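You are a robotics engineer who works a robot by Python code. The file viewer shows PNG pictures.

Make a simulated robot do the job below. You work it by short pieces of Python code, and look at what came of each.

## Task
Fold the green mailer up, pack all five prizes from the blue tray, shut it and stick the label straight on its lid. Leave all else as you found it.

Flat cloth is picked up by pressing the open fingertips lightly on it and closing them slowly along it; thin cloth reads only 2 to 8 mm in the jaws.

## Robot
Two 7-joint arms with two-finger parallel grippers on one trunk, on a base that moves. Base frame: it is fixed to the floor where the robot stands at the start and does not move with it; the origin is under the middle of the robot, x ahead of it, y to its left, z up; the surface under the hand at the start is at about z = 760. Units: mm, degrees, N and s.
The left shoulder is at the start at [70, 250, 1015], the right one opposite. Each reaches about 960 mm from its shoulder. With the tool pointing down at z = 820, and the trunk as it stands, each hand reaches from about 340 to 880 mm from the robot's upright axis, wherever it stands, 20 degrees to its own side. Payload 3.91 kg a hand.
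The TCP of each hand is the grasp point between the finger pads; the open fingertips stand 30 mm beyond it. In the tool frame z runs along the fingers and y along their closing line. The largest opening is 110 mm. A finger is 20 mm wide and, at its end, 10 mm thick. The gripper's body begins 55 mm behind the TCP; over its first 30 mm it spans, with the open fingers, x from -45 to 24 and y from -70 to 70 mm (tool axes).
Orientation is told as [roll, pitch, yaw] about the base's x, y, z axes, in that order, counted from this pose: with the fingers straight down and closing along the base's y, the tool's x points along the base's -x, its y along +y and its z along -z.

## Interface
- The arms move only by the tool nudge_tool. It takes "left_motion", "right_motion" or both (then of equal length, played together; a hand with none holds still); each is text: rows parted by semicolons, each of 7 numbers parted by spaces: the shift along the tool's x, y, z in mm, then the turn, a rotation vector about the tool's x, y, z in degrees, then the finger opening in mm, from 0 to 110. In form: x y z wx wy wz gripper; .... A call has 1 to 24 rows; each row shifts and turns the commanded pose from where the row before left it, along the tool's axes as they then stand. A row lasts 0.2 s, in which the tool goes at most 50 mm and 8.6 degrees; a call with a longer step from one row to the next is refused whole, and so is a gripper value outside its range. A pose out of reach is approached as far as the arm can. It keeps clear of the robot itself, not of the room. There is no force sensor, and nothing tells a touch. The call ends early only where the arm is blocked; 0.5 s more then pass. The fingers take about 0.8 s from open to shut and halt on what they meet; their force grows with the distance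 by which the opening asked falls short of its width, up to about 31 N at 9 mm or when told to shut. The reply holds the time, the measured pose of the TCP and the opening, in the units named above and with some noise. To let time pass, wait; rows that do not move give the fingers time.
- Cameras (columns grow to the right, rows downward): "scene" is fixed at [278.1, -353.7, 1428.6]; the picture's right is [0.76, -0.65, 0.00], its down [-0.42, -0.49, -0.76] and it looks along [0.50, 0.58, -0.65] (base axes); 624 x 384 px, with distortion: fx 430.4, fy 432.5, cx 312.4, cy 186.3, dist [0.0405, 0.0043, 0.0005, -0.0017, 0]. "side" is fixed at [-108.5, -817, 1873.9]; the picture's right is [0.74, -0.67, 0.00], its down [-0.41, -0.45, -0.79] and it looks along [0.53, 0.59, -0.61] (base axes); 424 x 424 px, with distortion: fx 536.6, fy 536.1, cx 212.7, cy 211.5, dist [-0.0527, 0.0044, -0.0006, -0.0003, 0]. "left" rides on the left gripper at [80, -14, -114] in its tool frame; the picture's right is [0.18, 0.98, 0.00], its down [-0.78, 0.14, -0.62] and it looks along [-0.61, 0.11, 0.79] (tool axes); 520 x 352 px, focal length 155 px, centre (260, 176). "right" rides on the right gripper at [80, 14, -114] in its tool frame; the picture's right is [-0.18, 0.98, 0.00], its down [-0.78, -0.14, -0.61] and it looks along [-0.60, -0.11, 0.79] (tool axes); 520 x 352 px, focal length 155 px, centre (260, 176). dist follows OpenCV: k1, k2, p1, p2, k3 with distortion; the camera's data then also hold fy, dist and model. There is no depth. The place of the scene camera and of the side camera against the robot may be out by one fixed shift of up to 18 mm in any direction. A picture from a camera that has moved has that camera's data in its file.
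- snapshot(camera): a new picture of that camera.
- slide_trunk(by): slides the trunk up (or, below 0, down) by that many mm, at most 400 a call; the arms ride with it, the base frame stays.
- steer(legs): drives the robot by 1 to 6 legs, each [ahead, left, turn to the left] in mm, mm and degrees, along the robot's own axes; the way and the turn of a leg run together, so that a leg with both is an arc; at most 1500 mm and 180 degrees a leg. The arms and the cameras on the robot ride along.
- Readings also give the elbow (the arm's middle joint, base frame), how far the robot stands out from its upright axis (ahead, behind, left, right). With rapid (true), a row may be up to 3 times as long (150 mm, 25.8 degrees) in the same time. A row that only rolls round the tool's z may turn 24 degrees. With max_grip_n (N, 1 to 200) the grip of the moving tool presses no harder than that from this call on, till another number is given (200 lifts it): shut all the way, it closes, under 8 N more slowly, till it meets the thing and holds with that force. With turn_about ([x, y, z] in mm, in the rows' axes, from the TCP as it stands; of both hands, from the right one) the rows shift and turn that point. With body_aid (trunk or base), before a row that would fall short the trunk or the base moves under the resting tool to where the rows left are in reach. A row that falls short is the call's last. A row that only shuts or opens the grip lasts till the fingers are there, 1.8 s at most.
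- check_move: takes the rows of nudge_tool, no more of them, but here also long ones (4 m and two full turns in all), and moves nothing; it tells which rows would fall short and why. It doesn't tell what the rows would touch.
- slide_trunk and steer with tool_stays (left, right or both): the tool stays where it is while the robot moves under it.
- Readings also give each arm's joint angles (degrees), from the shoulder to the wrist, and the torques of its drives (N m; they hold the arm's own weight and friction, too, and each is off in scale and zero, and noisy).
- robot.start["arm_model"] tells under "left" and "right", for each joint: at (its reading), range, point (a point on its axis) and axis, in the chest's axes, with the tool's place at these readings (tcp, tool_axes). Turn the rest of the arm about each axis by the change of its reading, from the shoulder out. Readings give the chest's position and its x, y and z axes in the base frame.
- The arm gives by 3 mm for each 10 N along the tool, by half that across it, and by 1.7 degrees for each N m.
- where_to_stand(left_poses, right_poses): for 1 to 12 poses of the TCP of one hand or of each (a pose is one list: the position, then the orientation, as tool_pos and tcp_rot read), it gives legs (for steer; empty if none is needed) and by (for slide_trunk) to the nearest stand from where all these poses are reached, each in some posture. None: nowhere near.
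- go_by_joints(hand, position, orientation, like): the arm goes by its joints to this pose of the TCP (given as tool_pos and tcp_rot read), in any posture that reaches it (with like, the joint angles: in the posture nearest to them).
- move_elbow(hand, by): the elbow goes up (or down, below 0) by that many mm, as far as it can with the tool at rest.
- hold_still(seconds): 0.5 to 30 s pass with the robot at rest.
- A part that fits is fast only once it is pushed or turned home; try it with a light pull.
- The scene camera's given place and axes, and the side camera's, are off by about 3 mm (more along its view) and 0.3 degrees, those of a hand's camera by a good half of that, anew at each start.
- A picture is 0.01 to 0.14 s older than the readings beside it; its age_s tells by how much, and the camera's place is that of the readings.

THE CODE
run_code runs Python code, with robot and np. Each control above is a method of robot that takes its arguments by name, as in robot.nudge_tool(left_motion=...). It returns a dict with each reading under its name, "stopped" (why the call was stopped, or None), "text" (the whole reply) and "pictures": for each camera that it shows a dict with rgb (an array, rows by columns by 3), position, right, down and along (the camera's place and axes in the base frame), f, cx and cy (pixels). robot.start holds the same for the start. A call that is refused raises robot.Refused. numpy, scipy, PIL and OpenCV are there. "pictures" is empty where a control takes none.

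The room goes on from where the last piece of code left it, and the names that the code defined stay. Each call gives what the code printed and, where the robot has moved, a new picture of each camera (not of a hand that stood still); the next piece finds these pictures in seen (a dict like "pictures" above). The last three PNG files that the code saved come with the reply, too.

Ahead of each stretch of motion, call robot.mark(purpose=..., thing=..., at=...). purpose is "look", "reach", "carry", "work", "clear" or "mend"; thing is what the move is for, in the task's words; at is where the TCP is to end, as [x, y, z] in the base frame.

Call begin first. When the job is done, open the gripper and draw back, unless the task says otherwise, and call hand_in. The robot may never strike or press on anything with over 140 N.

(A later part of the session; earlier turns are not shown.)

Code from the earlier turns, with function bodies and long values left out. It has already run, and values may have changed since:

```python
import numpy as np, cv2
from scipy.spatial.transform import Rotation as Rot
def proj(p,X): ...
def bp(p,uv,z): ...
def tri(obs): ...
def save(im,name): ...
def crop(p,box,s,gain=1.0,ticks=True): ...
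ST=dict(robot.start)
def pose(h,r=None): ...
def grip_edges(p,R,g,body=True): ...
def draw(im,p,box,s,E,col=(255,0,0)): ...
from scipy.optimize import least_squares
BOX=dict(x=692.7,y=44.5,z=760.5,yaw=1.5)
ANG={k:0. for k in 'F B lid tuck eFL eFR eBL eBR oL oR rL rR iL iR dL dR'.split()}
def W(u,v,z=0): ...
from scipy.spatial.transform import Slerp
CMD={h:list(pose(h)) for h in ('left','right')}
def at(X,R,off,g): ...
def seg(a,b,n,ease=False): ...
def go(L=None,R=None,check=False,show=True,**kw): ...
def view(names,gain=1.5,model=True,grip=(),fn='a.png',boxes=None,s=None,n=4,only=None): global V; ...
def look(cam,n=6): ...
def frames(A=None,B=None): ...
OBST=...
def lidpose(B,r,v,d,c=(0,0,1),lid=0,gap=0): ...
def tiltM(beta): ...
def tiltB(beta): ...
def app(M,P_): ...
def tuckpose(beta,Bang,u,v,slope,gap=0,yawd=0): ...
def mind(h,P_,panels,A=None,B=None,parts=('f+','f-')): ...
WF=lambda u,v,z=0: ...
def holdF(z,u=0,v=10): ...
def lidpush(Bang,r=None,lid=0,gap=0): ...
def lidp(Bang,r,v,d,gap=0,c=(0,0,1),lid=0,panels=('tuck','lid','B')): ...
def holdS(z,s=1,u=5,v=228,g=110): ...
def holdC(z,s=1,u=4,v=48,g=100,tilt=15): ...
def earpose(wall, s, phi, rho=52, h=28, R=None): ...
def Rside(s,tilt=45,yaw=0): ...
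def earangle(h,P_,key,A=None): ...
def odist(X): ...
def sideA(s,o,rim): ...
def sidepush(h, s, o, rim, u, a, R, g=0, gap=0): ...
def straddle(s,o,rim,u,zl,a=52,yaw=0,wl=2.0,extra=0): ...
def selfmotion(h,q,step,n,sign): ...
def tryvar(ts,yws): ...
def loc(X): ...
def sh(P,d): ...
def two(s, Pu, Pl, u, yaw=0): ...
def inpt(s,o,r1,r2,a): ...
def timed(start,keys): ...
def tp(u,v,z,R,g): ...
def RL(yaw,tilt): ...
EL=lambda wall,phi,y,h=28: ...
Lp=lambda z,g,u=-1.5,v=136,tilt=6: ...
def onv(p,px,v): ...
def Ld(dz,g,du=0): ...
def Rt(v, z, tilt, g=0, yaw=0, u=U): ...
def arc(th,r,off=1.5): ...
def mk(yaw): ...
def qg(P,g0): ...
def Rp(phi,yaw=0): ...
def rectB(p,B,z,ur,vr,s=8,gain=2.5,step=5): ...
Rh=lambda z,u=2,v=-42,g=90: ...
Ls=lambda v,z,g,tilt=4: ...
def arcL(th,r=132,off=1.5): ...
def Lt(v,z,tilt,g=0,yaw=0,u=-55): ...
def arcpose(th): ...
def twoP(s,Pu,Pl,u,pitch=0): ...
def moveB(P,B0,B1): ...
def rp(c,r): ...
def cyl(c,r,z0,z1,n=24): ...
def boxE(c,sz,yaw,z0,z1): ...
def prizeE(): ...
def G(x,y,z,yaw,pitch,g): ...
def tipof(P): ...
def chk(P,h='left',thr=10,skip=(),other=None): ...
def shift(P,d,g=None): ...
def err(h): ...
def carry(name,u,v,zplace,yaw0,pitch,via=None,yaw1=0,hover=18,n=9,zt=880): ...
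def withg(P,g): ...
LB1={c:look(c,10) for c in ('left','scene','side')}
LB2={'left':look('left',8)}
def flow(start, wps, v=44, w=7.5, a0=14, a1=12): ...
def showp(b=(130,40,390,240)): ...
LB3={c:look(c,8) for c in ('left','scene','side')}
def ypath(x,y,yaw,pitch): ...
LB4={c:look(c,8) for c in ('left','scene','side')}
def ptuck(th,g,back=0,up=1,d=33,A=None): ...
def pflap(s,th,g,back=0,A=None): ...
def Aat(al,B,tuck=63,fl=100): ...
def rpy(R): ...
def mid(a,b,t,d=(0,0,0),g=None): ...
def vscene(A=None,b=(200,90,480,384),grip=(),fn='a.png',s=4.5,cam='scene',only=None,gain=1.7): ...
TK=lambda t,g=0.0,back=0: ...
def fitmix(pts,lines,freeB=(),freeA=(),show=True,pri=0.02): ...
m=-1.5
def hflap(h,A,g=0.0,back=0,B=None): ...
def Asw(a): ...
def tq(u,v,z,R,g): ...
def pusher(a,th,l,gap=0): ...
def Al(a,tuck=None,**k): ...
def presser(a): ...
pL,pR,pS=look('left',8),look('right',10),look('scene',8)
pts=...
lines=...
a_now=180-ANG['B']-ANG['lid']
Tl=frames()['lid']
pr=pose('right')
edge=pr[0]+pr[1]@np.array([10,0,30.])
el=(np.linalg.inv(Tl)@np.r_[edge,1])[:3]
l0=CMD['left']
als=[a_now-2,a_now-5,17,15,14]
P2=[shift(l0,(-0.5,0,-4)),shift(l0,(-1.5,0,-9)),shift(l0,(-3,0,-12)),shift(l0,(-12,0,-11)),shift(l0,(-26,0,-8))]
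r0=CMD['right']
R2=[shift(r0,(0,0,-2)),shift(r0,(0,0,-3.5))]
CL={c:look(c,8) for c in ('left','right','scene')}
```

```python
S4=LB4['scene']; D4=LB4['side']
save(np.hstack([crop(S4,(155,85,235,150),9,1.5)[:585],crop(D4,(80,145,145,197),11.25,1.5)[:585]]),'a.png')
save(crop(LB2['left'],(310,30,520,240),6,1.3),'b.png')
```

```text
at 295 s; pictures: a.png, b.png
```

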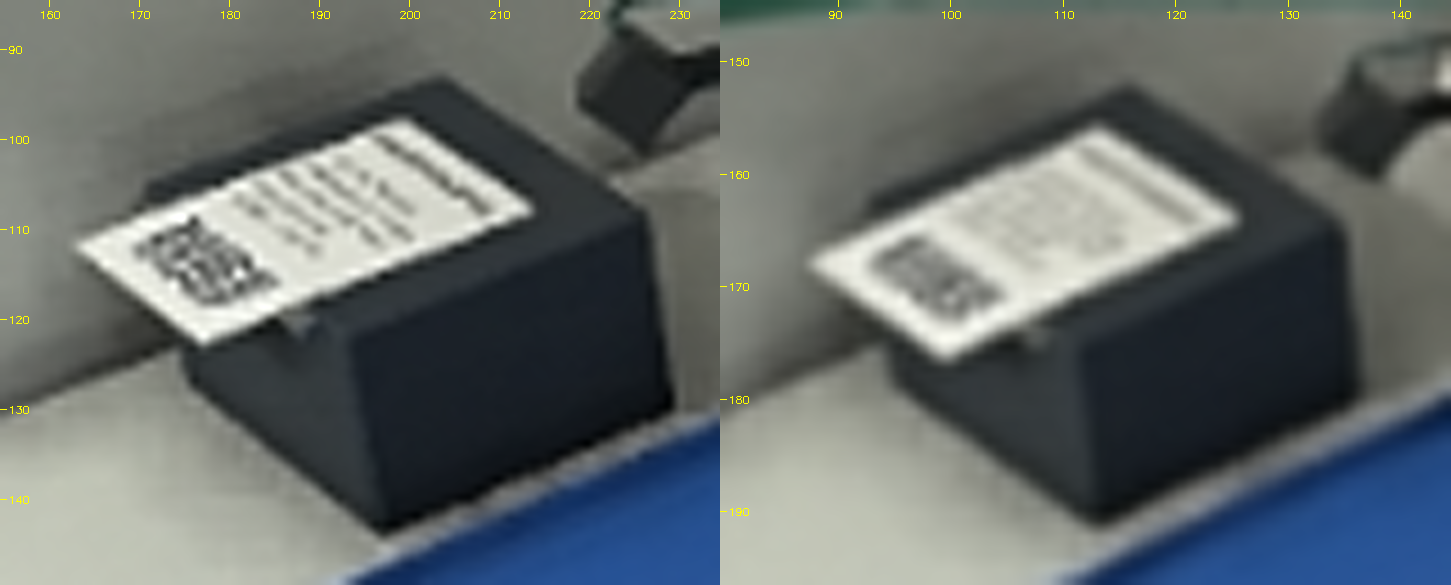

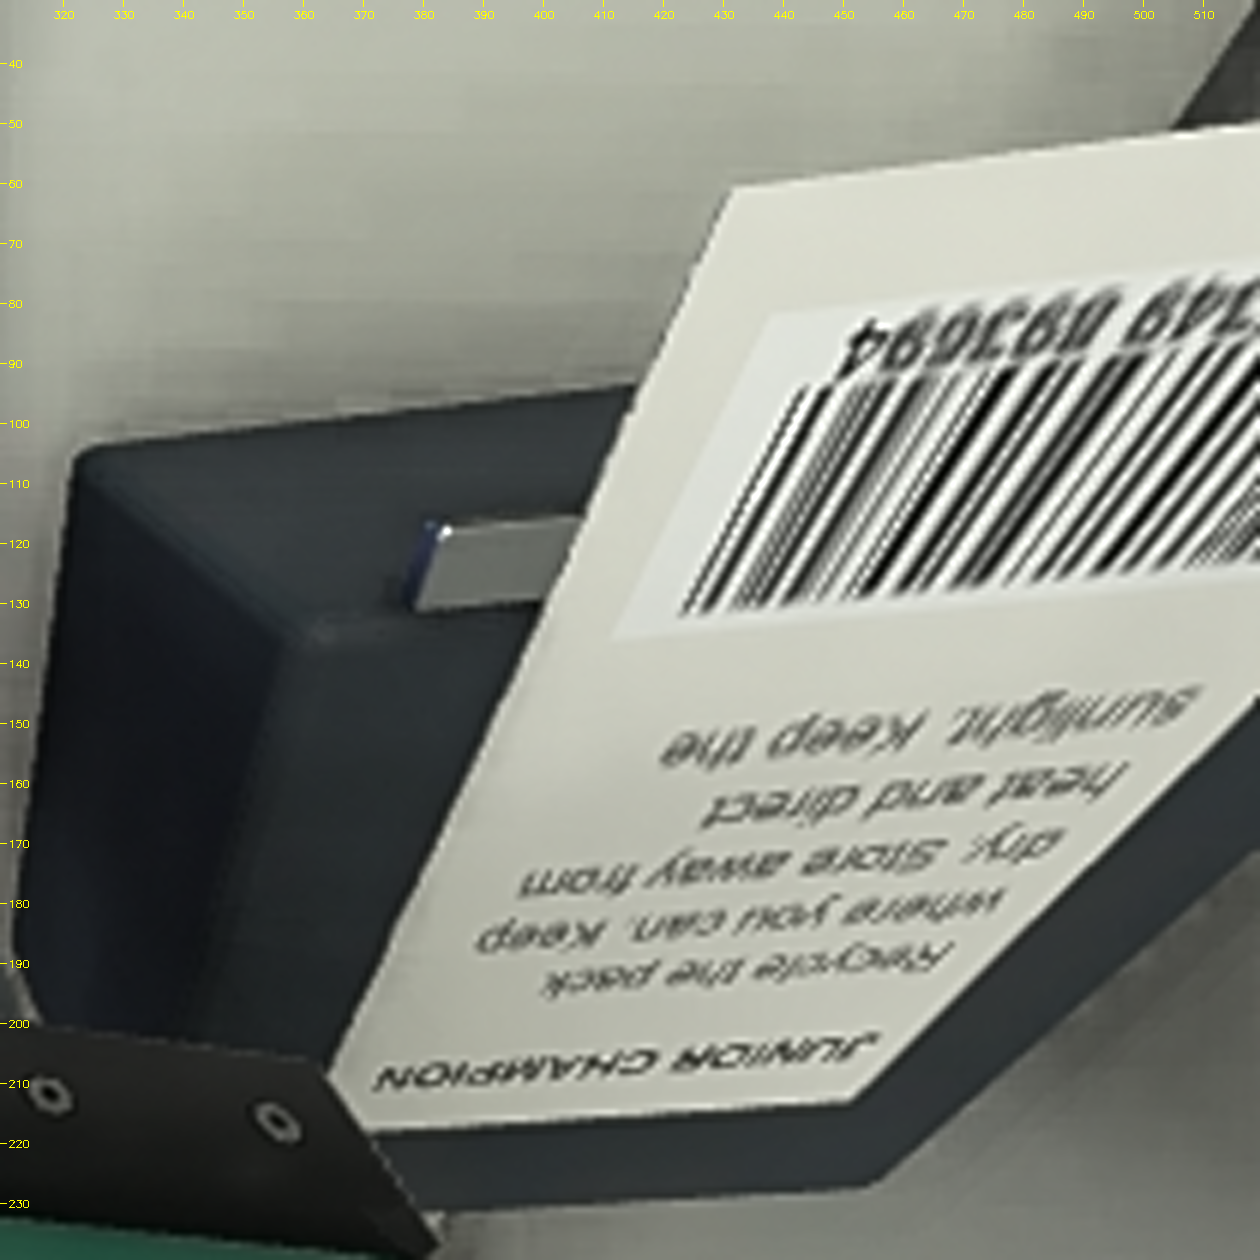

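```python
L1,L2=LB1['left'],LB2['left']
obsL={'nearR':[(L1,(383.5,60.6)),(L2,(431.3,60.9)),(S4,(177.1,123.1)),(D4,(99.5,176.9))],
'nearL':[(L1,(521.5,42.8)),(S4,(162.4,111.8)),(D4,(87.1,167.9))],
'farR':[(L1,(342.3,194.7)),(S4,(214.3,107.9)),(D4,(126,163.9))],
'farL':[(L1,(420.2,188.9)),(L2,(451.5,213.2)),(S4,(199,97.6)),(D4,(113.1,155.5))],
'peelR':[(L1,(352.8,104.6)),(L2,(383,117.5))],'peelR2':[(L1,(350.8,116)),(L2,(378.5,131.6))],
'standNR':[(L1,(335.5,119)),(L2,(359,134.5)),(S4,(193.2,121.8))],'standNRb':[(L1,(311.5,98)),(L2,(322,104.5)),(S4,(197,144.3)),(D4,(113.2,191.6))],'standFL':[(L1,(426,203.3)),(L2,(455.5,227.2)),(S4,(203.7,92.8))]}
LC={}
for k,o in obsL.items():
    X,res=tri(o); LC[k]=X; print(k,X.round(1),[r.tolist() for r in res])
print(np.linalg.norm(LC['nearR']-LC['nearL']),np.linalg.norm(LC['farR']-LC['farL']),np.linalg.norm(LC['nearR']-LC['farR']),np.linalg.norm(LC['nearL']-LC['farL']))
d=LC['farR']+LC['farL']-LC['nearR']-LC['nearL']; print(np.degrees(np.arctan2(d[1],d[0])))
print(bp(L1,(506,87.7),830),bp(L1,(498,100),830),bp(L1,(505,101),828))
```

```text
nearR [650.8 616.6 831.3] [[2.0, -0.3], [-1.6, -1.5], [0.2, 0.2], [0.1, -0.2]]
nearL [648.1 694.5 831.7] [[3.9, -1.1], [0.3, 0.2], [0.1, 0.1]]
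farR [762.7 615.  836.7] [[0.1, 0.2], [0.1, -0.1], [-0.0, 0.1]]
farL [757.4 687.6 840.2] [[1.2, 0.5], [1.9, 0.5], [0.1, -0.1], [0.3, 0.5]]
peelR [673.1 598.6 840.6] [[-0.0, 0.0], [-0.0, -0.0]]
peelR2 [680.8 599.6 840.2] [[-0.1, 0.1], [0.0, -0.1]]
standNR [684.6 592.9 833.5] [[0.7, 0.2], [-1.3, -0.3], [-0.0, -0.0]]
standNRb [683.4 593.5 763.2] [[0.7, -0.1], [-0.4, -0.9], [0.3, -0.3], [0.1, 0.1]]
standFL [785.3 711.9 835.2] [[0.6, 0.4], [-0.5, -0.1], [-0.0, 0.2]]
78.01765856319285 72.94578819094019 112.01155238175944 109.76840274683254
-2.2027336583918338
[673.06599197 706.60658596 830.        ] [680.95350041 707.76575338 830.        ] [682.69394504 716.24563269 828.        ]
at 295 s; pictures: none, as the robot has not moved
```

```python
save(np.vstack([crop(CL['left'],(425,105,520,175),12,1.6),crop(pL,(425,105,520,175),12,1.6)]),'a.png')
save(crop(LB3['left'],(355,85,520,225),7,1.3),'b.png')
print(CL['left']['position'],pL['position'],LB3['left']['position'],L1['position'],L2['position'])
```

```text
[372.3748304   66.31661455 798.48237921] [397.57301242  69.41893658 806.88122344] [595.88699233 473.79431354 929.14353597] [643.08872558 538.70016348 951.87958703] [643.68927115 537.80066185 921.48227863]
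at 295 s; pictures: a.png, b.png
```

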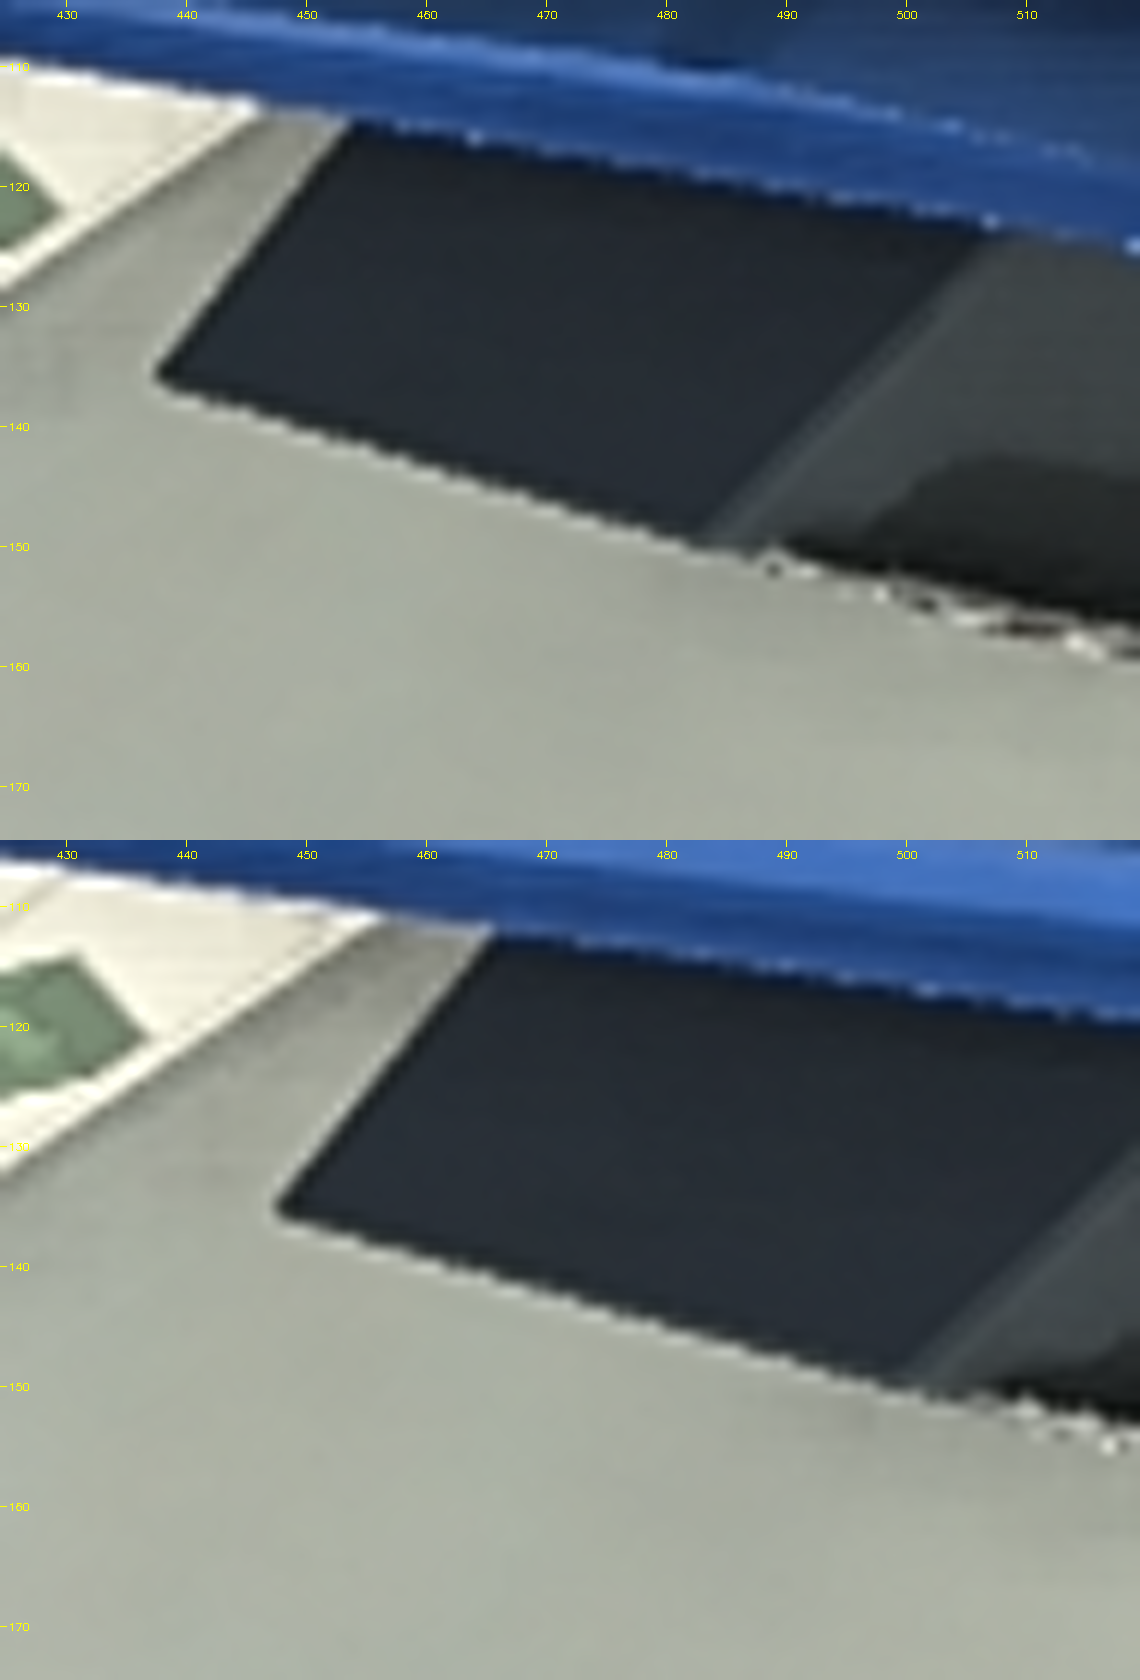

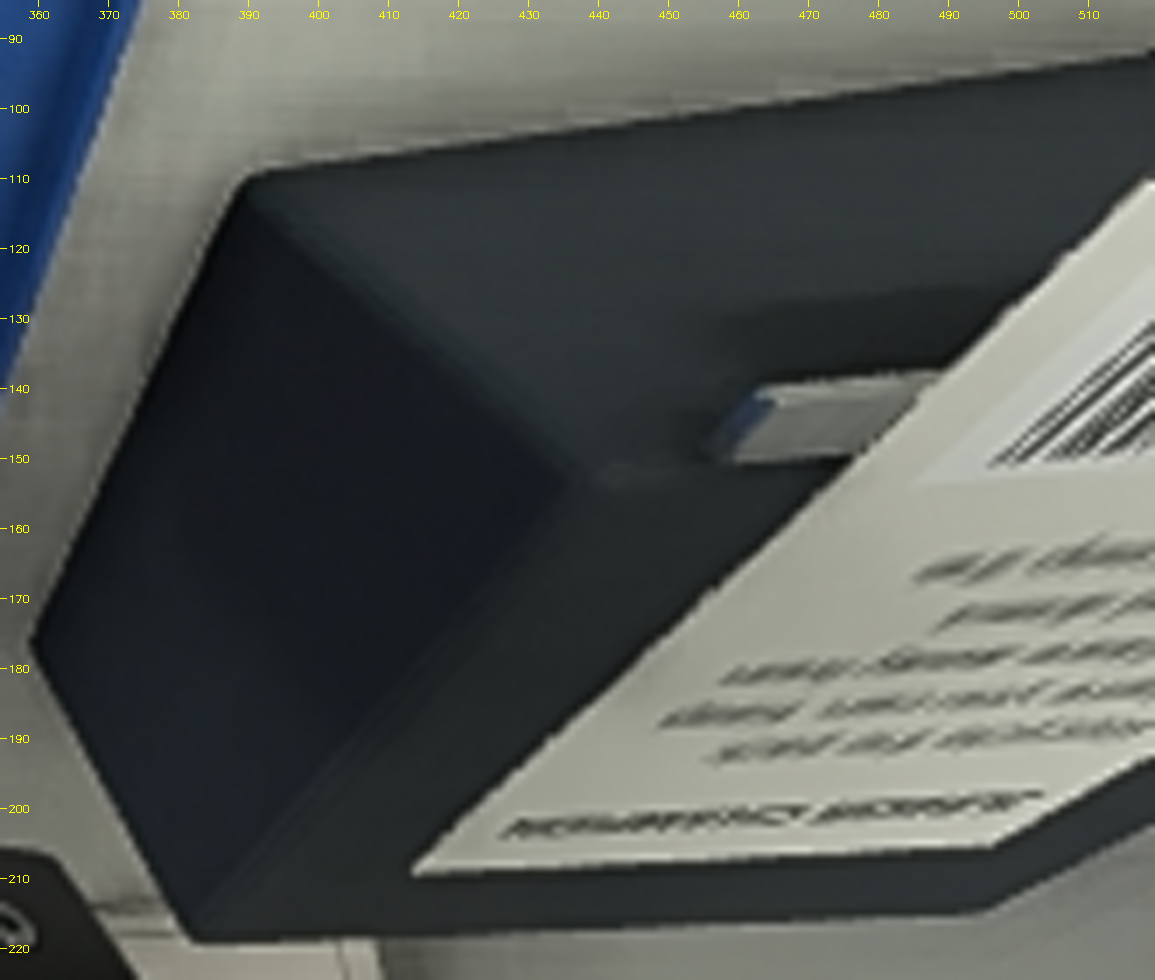

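```python
L3=LB3['left']
obsL['farR'].append((L3,(413,209.5))); obsL['farL'].append((L3,(496.5,205.5)))
obsL['standNR']+= [(L3,(436.5,153)),(CL['left'],(484,150.3))]
obsL['peelR'].append((L3,(464,141))); obsL['standFL'].append((L3,(495.5,214.7)))
obsL['standFR']=[(L3,(382,219.2)),(CL['left'],(437.3,136.3)),(S4,(226,107.5))]
for k,o in obsL.items():
    X,res=tri(o); LC[k]=X; print(k,X.round(1),[r.tolist() for r in res])
def labc(v):
    x,y,z,yaw,a,b=v; Rz=Rot.from_euler('z',yaw,degrees=True).as_matrix()
    return {k:np.array([x,y,z])+Rz@np.array([sx*a/2,sy*b/2,0]) for k,(sx,sy) in dict(nearR=(-1,-1),nearL=(-1,1),farR=(1,-1),farL=(1,1)).items()}
def f(v):
    C=labc(v); return np.concatenate([proj(p,C[k])-np.array(px) for k in C for p,px in obsL[k]])
s=least_squares(f,[705,655,834,0,112,75],loss='soft_l1'); print(s.x.round(1),s.fun.round(1)); LAB=s.x
print({k:v.round(1) for k,v in labc(LAB).items()})
```

```text
nearR [650.8 616.6 831.3] [[2.0, -0.3], [-1.6, -1.5], [0.2, 0.2], [0.1, -0.2]]
nearL [648.1 694.5 831.7] [[3.9, -1.1], [0.3, 0.2], [0.1, 0.1]]
farR [762.2 614.3 837.7] [[-0.0, 0.5], [-0.0, -0.3], [-0.1, 0.0], [-0.9, -0.8]]
farL [757.4 687.4 840.2] [[0.9, 0.5], [1.4, 0.5], [0.1, -0.0], [0.4, 0.5], [1.8, -0.1]]
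peelR [674.6 601.2 836.2] [[0.2, 0.4], [-1.2, -0.2], [1.0, -0.2]]
peelR2 [680.8 599.6 840.2] [[-0.1, 0.1], [0.0, -0.1]]
standNR [684.6 592.1 834.4] [[0.1, 0.7], [-1.9, 0.4], [0.1, -0.2], [1.0, -1.1], [0.2, 0.1]]
standNRb [683.4 593.5 763.2] [[0.7, -0.1], [-0.4, -0.9], [0.3, -0.3], [0.1, 0.1]]
standFL [784.4 710.6 836.1] [[0.5, 0.6], [-0.3, 0.2], [-0.1, 0.1], [-0.5, -0.4]]
standFR [790.6 597.  834.8] [[-0.3, -0.0], [0.8, 0.4], [0.7, 0.1]]
[704.6 649.5 838.5   1.9 110.5  73.7] [-0.   0.4 -0.6 -0.6  0.6 -1.3  0.7 -1.2  1.   0.   1.4 -0.6  1.3 -0.4
  0.7  0.4 -0.4 -0.4 -0.4 -0.1  0.4 -0.6 -0.3  0.3 -0.5 -0.1  0.5  0.2
  0.6  0.7 -0.1 -0.9]
{'nearR': array([650.6, 610.9, 838.5]), 'nearL': array([648.2, 684.6, 838.5]), 'farR': array([761.1, 614.5, 838.5]), 'farL': array([758.7, 688.2, 838.5])}
at 295 s; pictures: none, as the robot has not moved
```

```python
pS=look('scene',16); pR=look('right',16)
save(np.hstack([crop(pS,(310,108,346,146),18,1.3),crop(pR,(382,200,424,238),18,0.9)]),'a.png')
```

```text
at 295 s; pictures: a.png
```

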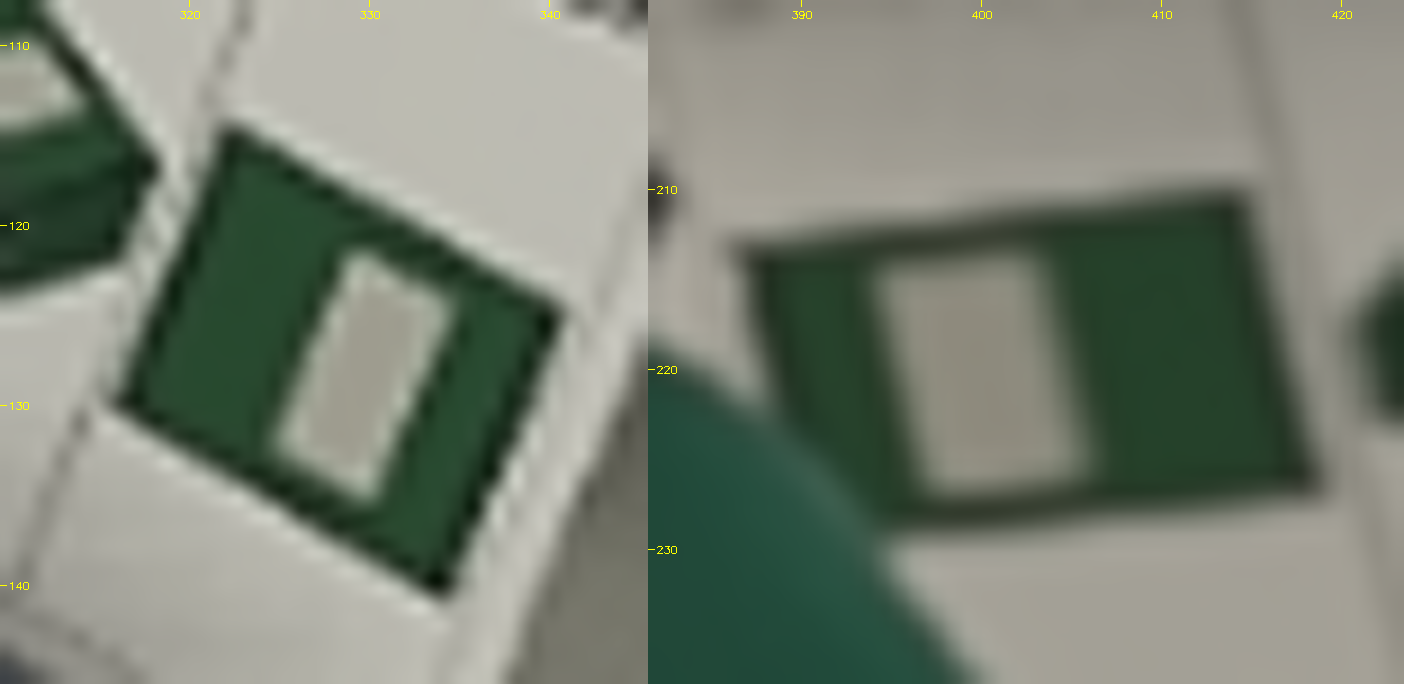

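```python
Hh=cv2.getPerspectiveTransform(np.float32([(321.8,113.8),(341.2,124.6),(334.2,141.5),(315.3,130.1)]),np.float32([(81.5,124.5),(81.5,-124.5),(-81.5,-124.5),(-81.5,124.5)]))
q=cv2.perspectiveTransform(np.float32([[(328.8,120.8),(335.3,124.4),(330.2,136),(324,132.4)]]),Hh)[0]; print(q.round(1),q.mean(0))
Hh=cv2.getPerspectiveTransform(np.float32([(418.9,227.1),(389.5,229.8),(386,212.8),(414.9,209.7)]),np.float32([(81.5,124.5),(81.5,-124.5),(-81.5,-124.5),(-81.5,124.5)]))
q=cv2.perspectiveTransform(np.float32([[(406.3,226),(396.7,227),(394,214),(403.7,213)]]),Hh)[0]; print(q.round(1),q.mean(0))
```

```text
[[ 56.8  18.8]
 [ 57.3 -64. ]
 [-57.2 -60.5]
 [-57.9  19.9]] [ -0.26133633 -21.44012   ]
[[ 60.8  23.5]
 [ 61.7 -58.5]
 [-62.1 -58. ]
 [-61.9  25.6]] [ -0.34734344 -16.859636  ]
at 295 s; pictures: none, as the robot has not moved
```

```python
r0=CMD['right']
eR=tq(40,-20,892,Rp(8),38.0)
PR=flow(r0,[shift(r0,(0,0,14)),eR],v=24,a0=6,a1=10); PR=[[p[0],p[1],0.0 if i<2 else 38.0] for i,p in enumerate(PR)]
robot.mark(purpose='clear',thing='mailer lid, now shut',at=eR[0].round().tolist())
go(R=PR)
view(['right','left'],n=8,model=False,gain=2)
```

```text
t 297.0 stopped None
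 l [492.8, 80.8, 860.8] [-0.9, -83.1, 1.1] g0.0 q[39, 36, -102, 126, -50, -98, 96] err [ 0.9 -2.3  1.2] [-0.1 -0.1  0. ]
 r [654.9, 29.0, 921.7] [0.2, -8.0, -2.2] g37.9 q[62, 7, -66, 88, 52, -104, 70] err [ 1.  -1.5 -0. ] [ 0.2 -0.   0.1]
at 297 s; pictures: scene, right, side, a.png
```

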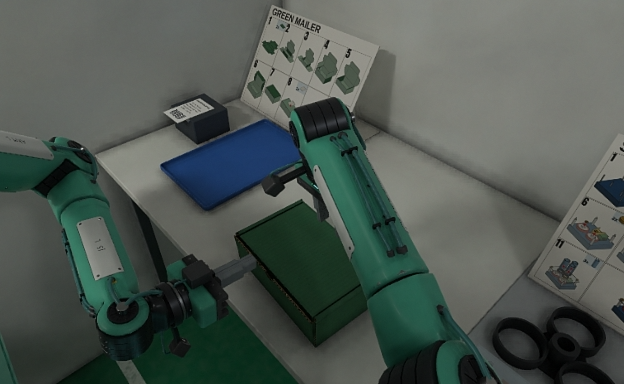

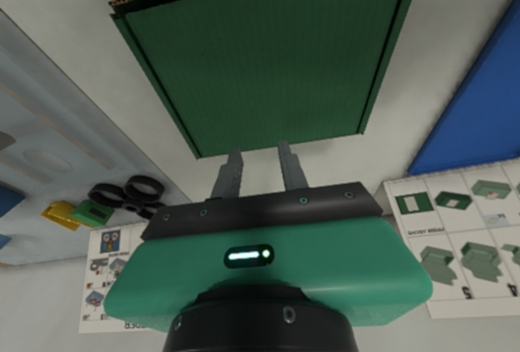

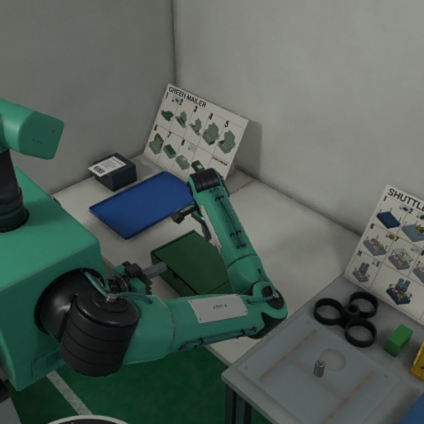

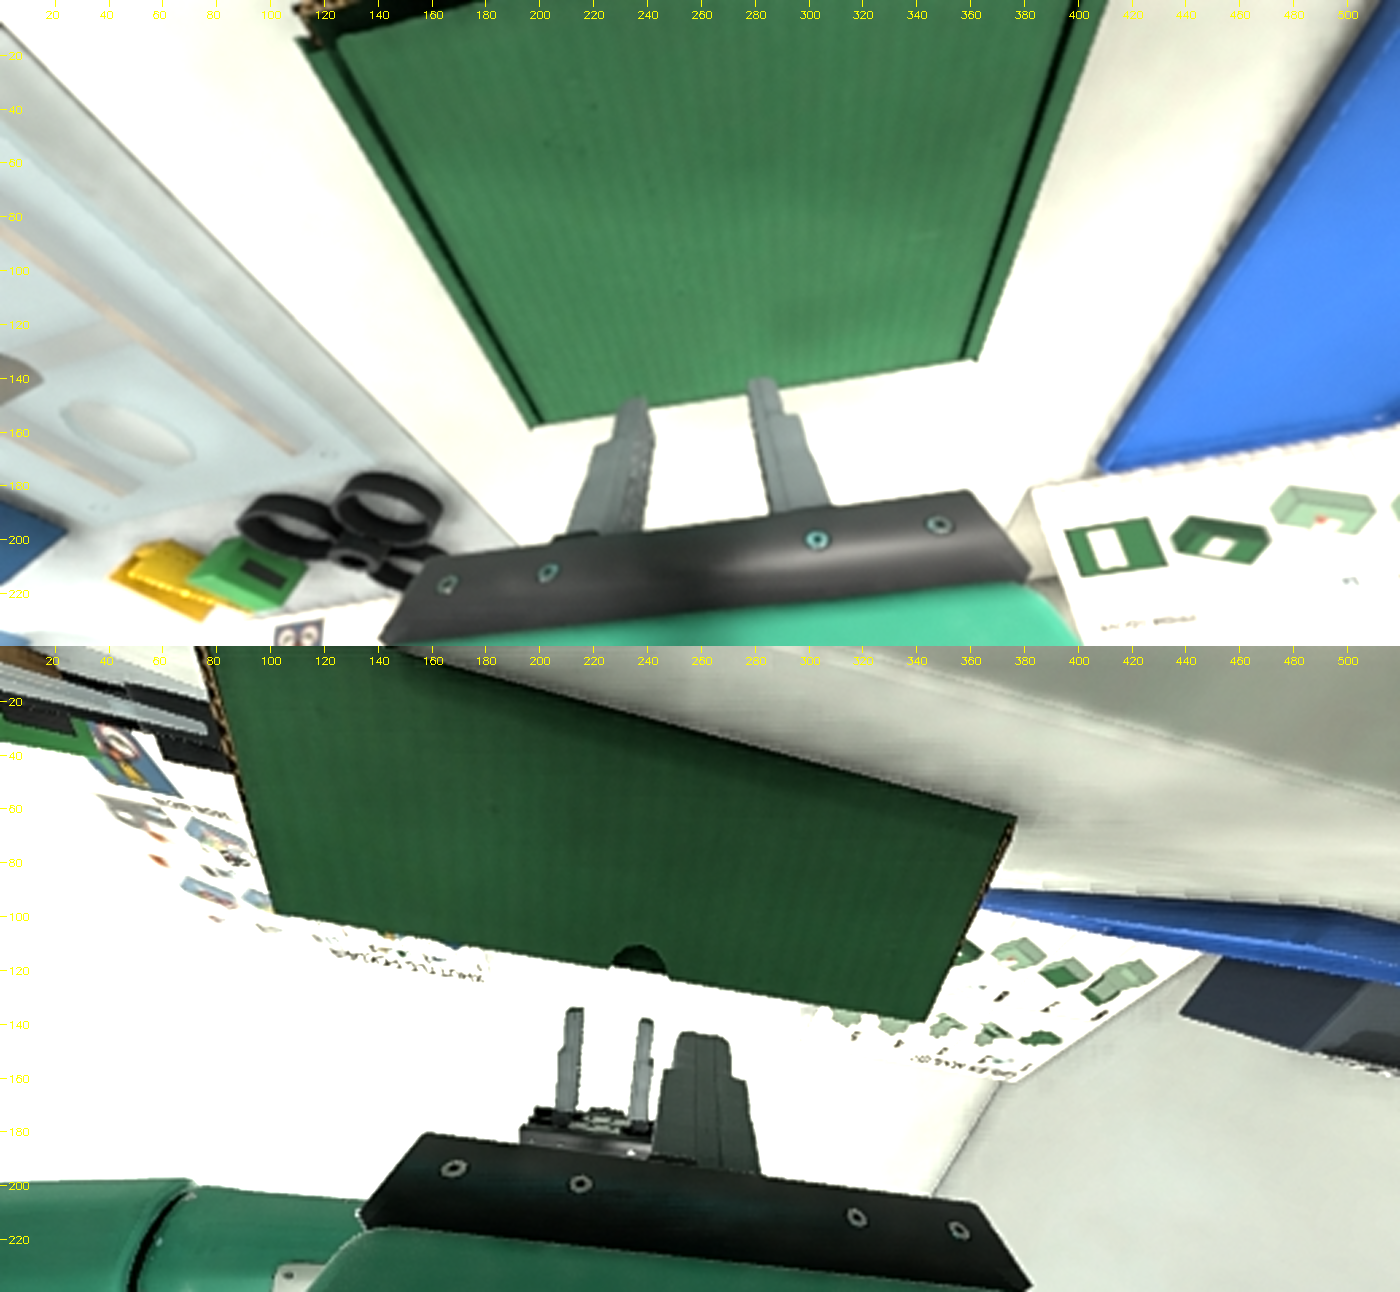

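```python
def RH(yaw,down=0): return Rot.from_euler('z',yaw,degrees=True).as_matrix()@Rot.from_euler('y',down,degrees=True).as_matrix()@np.array([[0,0,1.],[-1,0,0],[0,-1,0]])
print(np.linalg.det(RH(0)))
OBST['stand']=((672,588,760),(795,715,839))
YG=6.0
ne=(labc(LAB)['nearR']+labc(LAB)['nearL'])/2; ax=np.array([np.cos(np.radians(LAB[3])),np.sin(np.radians(LAB[3])),0])
def lpick(depth,g,dz=0): return at(ne+ax*depth+np.array([0,0,dz-0.5]),RH(YG),(0,0,30),g)
l0=CMD['left']; e=lpick(-22,26)
def at_(X,R,g): return at(X,R,(0,0,30),g)
def sl(a,b,t): return Slerp([0,1],Rot.from_matrix([a,b]))(t).as_matrix()
wp=[at_((518,170,872),sl(l0[1],e[1],0.15),0),at_((528,350,882),sl(l0[1],e[1],0.55),10),at_((560,530,868),sl(l0[1],e[1],0.92),26),at_((598,632,842),e[1],26),e]
PL=flow(l0,wp); PL=[[p[0],p[1],0.0 if i<5 else 26.0] for i,p in enumerate(PL)]
chk(PL,thr=25,other=pose('right'))
place=at_(W(-38,-20,87),RH(BOX['yaw']+YG-LAB[3],9),0)
r=go(L=PL+[lpick(16,26),shift(lpick(16,26),(-30,0,40)),at_((560,350,900),RH(3),0),place,shift(place,(-45,0,8))],check=True)
```

```text
1.0
17 rows [(1, 'f+-F 21, f--F 21'), (16, 'body-table 22'), (17, 'body-table 21')]
22 rows: every row is in reach
at 297 s; pictures: scene, side
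```

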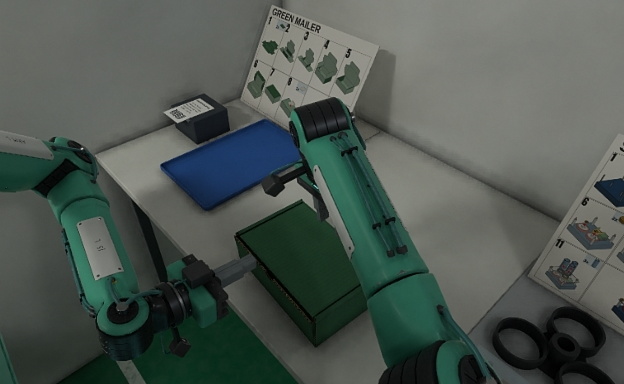

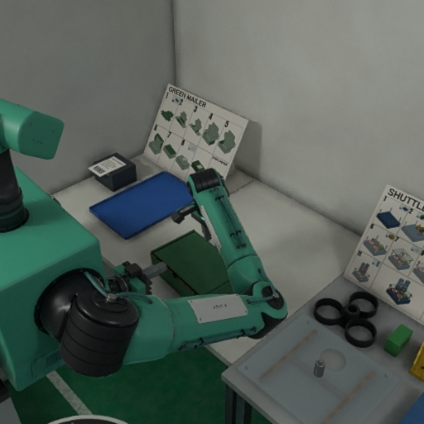

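```python
robot.mark(purpose='reach',thing='label',at=e[0].round().tolist())
go(L=PL); print(ST['left_elbow'],tipof(pose('left')))
def labE(v=None):
    C=labc(LAB if v is None else v); o=['nearR','nearL','farL','farR']; return [(C[o[i]],C[o[i-1]]) for i in range(4)]
pL=look('left',8); pS=look('scene',8)
b=(180,60,340,200); im=crop(pL,b,8,1.3); draw(im,pL,b,8,labE()); draw(im,pL,b,8,grip_edges(*pose('left'),body=False),(0,255,255)); save(im,'a.png')
b=(110,80,240,170); im=crop(pS,b,10,1.5); draw(im,pS,b,10,labE()); draw(im,pS,b,10,grip_edges(*pose('left'),body=False),(0,255,255)); save(im,'b.png')
```

```text
t 303.2 stopped None
 l [600.4, 643.7, 839.7] [-89.9, -0.2, 95.9] g26.2 q[-17, 40, 20, 84, -18, 15, 150] err [ 2.8 -0.2  1.7] [ 0.2  0.1 -0.1]
 r [654.8, 29.0, 921.2] [0.1, -8.1, -2.2] g37.9 q[62, 7, -66, 88, 52, -104, 70] err [ 0.9 -1.5 -0.5] [ 0.1 -0.1  0.1]
[69.6, 492.7, 898.5] [630.24102028 646.78395321 839.64764047]
at 303 s; pictures: scene, left, side, a.png, b.png
```

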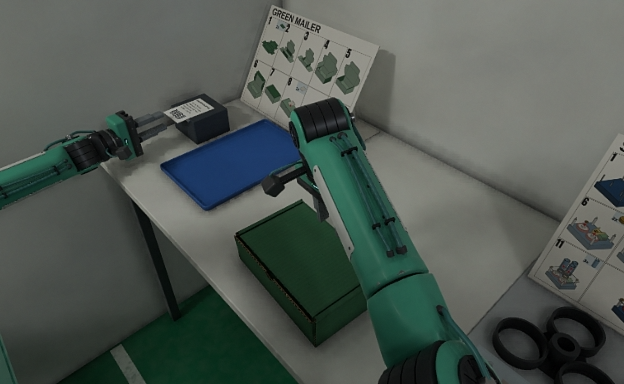

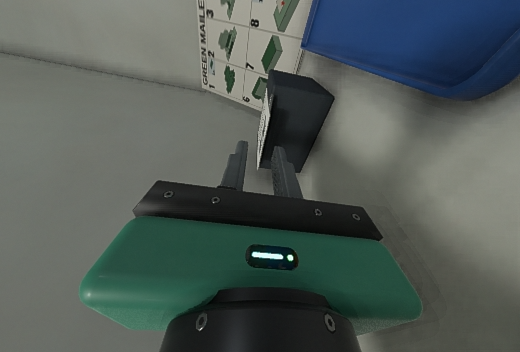

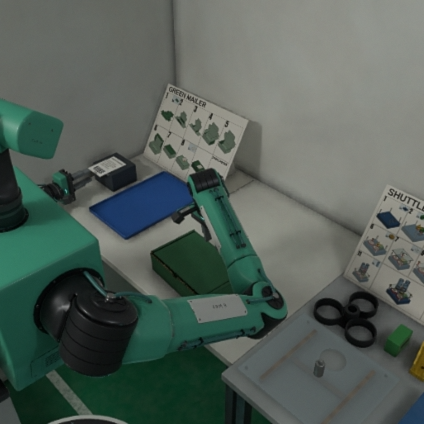

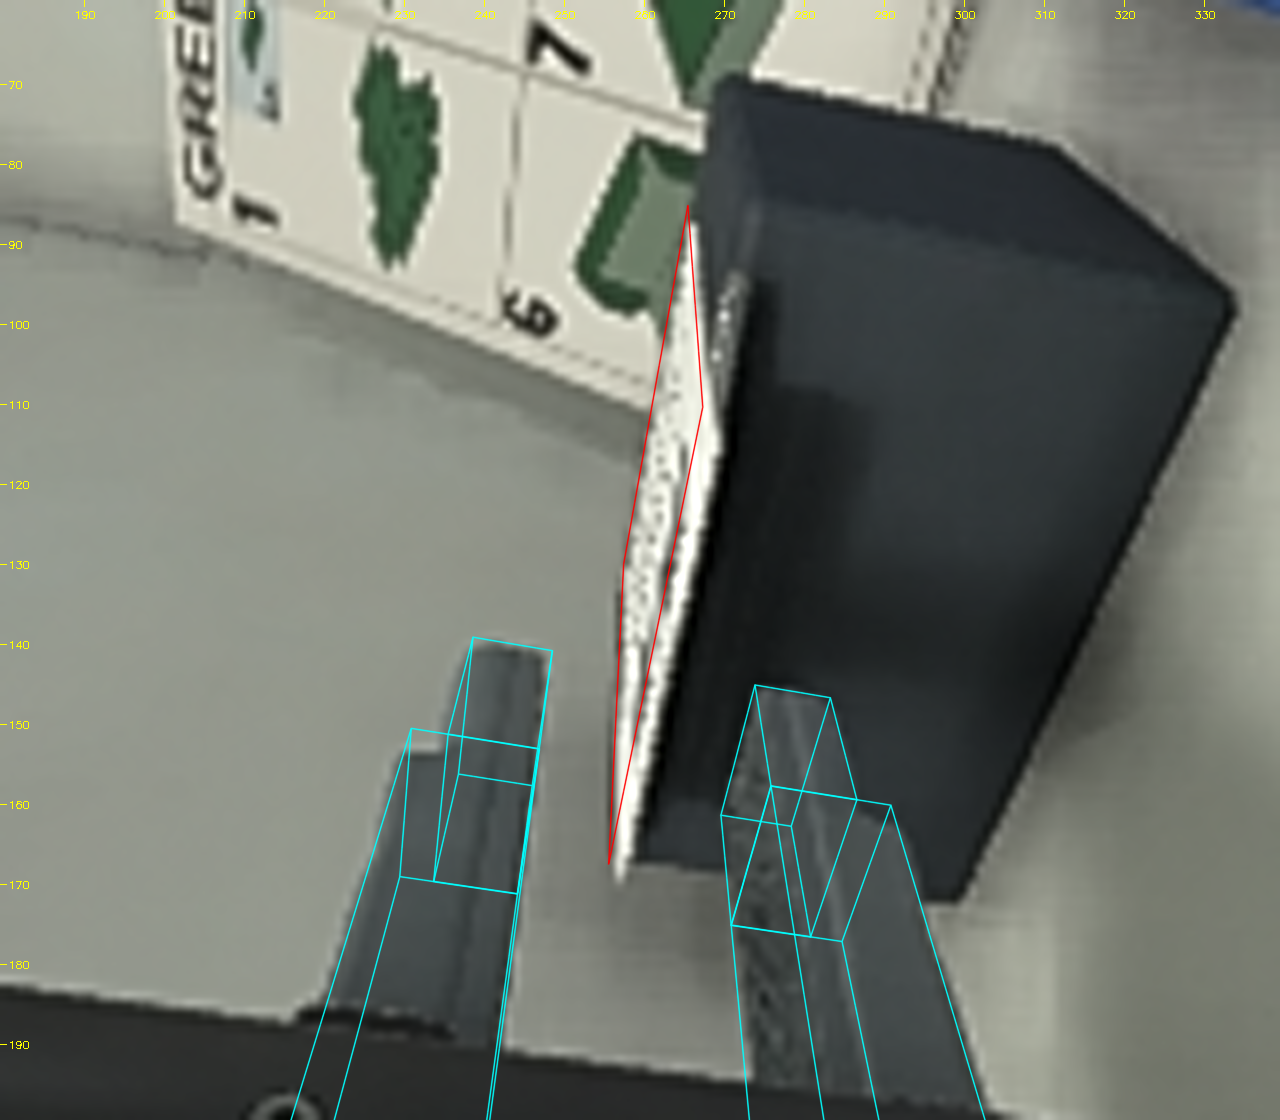

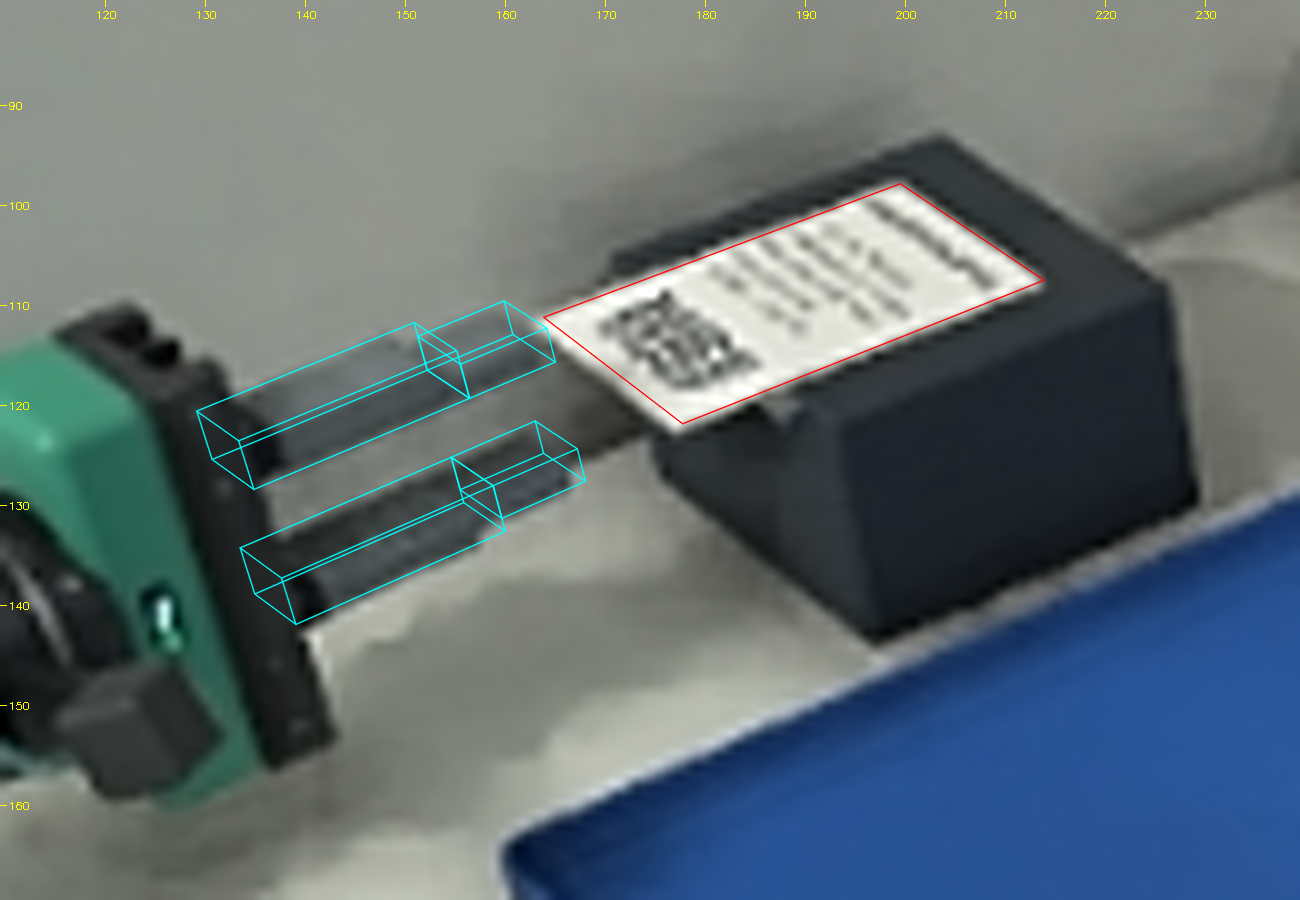

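```python
for k,px in dict(nearR=(269.7,114.5),nearL=(256.9,170),farR=(265.9,86.5),farL=(256.4,131)).items(): obsL[k].append((pL,px))
obsL['peelR'].append((pL,(271.2,93.5)))
for k in ('nearR','nearL','farR','farL','peelR'):
    X,res=tri(obsL[k]); LC[k]=X; print(k,X.round(1),[r.tolist() for r in res])
    o=[q for q in obsL[k] if q[0] is not S4 and q[0] is not D4]; X,res=tri(o); print('   hand only',X.round(1),[r.tolist() for r in res])
s=least_squares(f,LAB,loss='soft_l1'); print(s.x.round(1)); LAB=s.x
save(crop(pL,(245,75,290,180),11,1.2),'a.png')
```

```text
nearR [650.1 614.2 834. ] [[1.2, -1.3], [-1.1, -2.9], [0.2, -0.2], [0.2, -0.5], [1.3, 0.1]]
   hand only [650.8 614.  835. ] [[1.5, 0.2], [-0.4, -0.8], [0.3, -0.5]]
nearL [646.6 688.5 835.8] [[4.7, -4.1], [0.4, -0.1], [0.5, -0.0], [0.1, 0.7]]
   hand only [648.1 688.1 835.8] [[1.3, -0.5], [0.3, -0.2]]
farR [763.  615.6 836.9] [[0.7, 0.6], [0.0, -0.3], [-0.1, -0.0], [-0.4, -1.0], [0.4, -0.7]]
   hand only [762.9 615.7 837.3] [[1.0, 0.7], [-0.1, -0.8], [0.2, -0.6]]
farL [758.5 689.3 839.3] [[1.6, 0.6], [2.0, 0.4], [0.2, -0.1], [0.3, 0.4], [2.1, -0.4], [0.5, -0.5]]
   hand only [758.9 689.1 838.9] [[0.9, 0.7], [1.0, 0.3], [1.1, -0.5], [0.7, -0.6]]
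peelR [674.8 601.5 835.8] [[0.4, 0.5], [-1.2, -0.1], [0.8, -0.3], [-0.0, -0.1]]
   hand only [674.8 601.5 835.8] [[0.4, 0.5], [-1.2, -0.1], [0.8, -0.3], [-0.0, -0.1]]
[705.9 652.2 836.4   2.  112.7  74.9]
at 303 s; pictures: a.png
```

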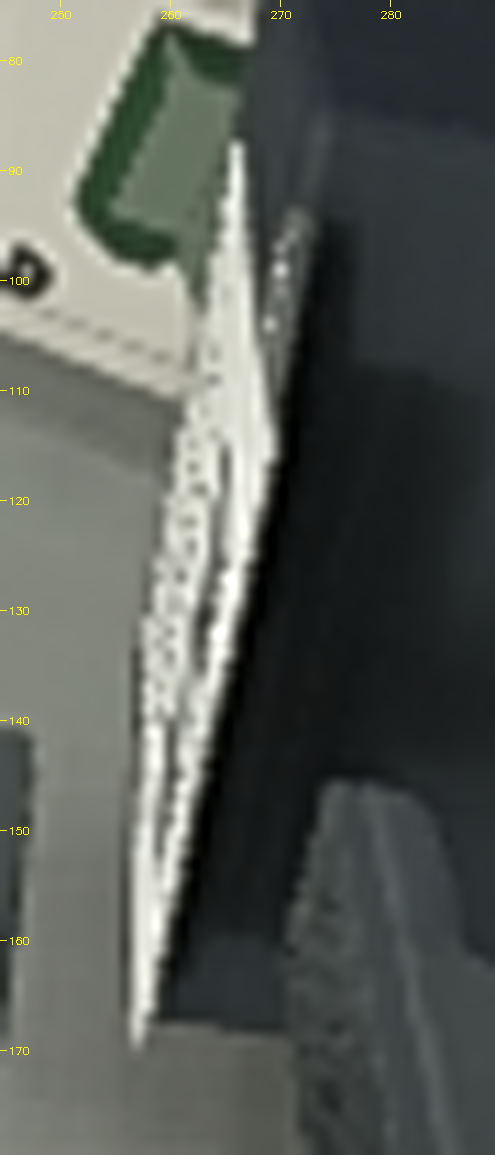

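```python
ne=np.array([649.6,650.6,836.4]); ax=np.array([np.cos(np.radians(2)),np.sin(np.radians(2)),0])
g=shift(lpick(16,26),-err('left')*np.array([1,1,1]))
robot.mark(purpose='reach',thing='label',at=g[0].round().tolist())
P=seg(CMD['left'],g,3,ease=True)
go(L=P); print(tipof(pose('left')))
pL=look('left',8)
b=(200,70,320,200); im=crop(pL,b,8,1.3); draw(im,pL,b,8,grip_edges(*pose('left'),body=False),(0,255,255)); save(im,'a.png')
```

```text
t 304.3 stopped None
 l [634.7, 647.0, 834.9] [-89.9, -0.2, 95.9] g26.2 q[-10, 41, 16, 79, -18, 15, 149] err [ 1.7 -1.2  0.7] [ 0.2  0.1 -0.1]
 r [654.9, 29.2, 921.4] [0.1, -8.1, -2.2] g37.9 q[62, 7, -66, 88, 52, -104, 70] err [ 1.  -1.3 -0.3] [ 0.1 -0.1  0.1]
[664.54102028 650.08395321 834.84764047]
at 304 s; pictures: scene, left, side, a.png
```

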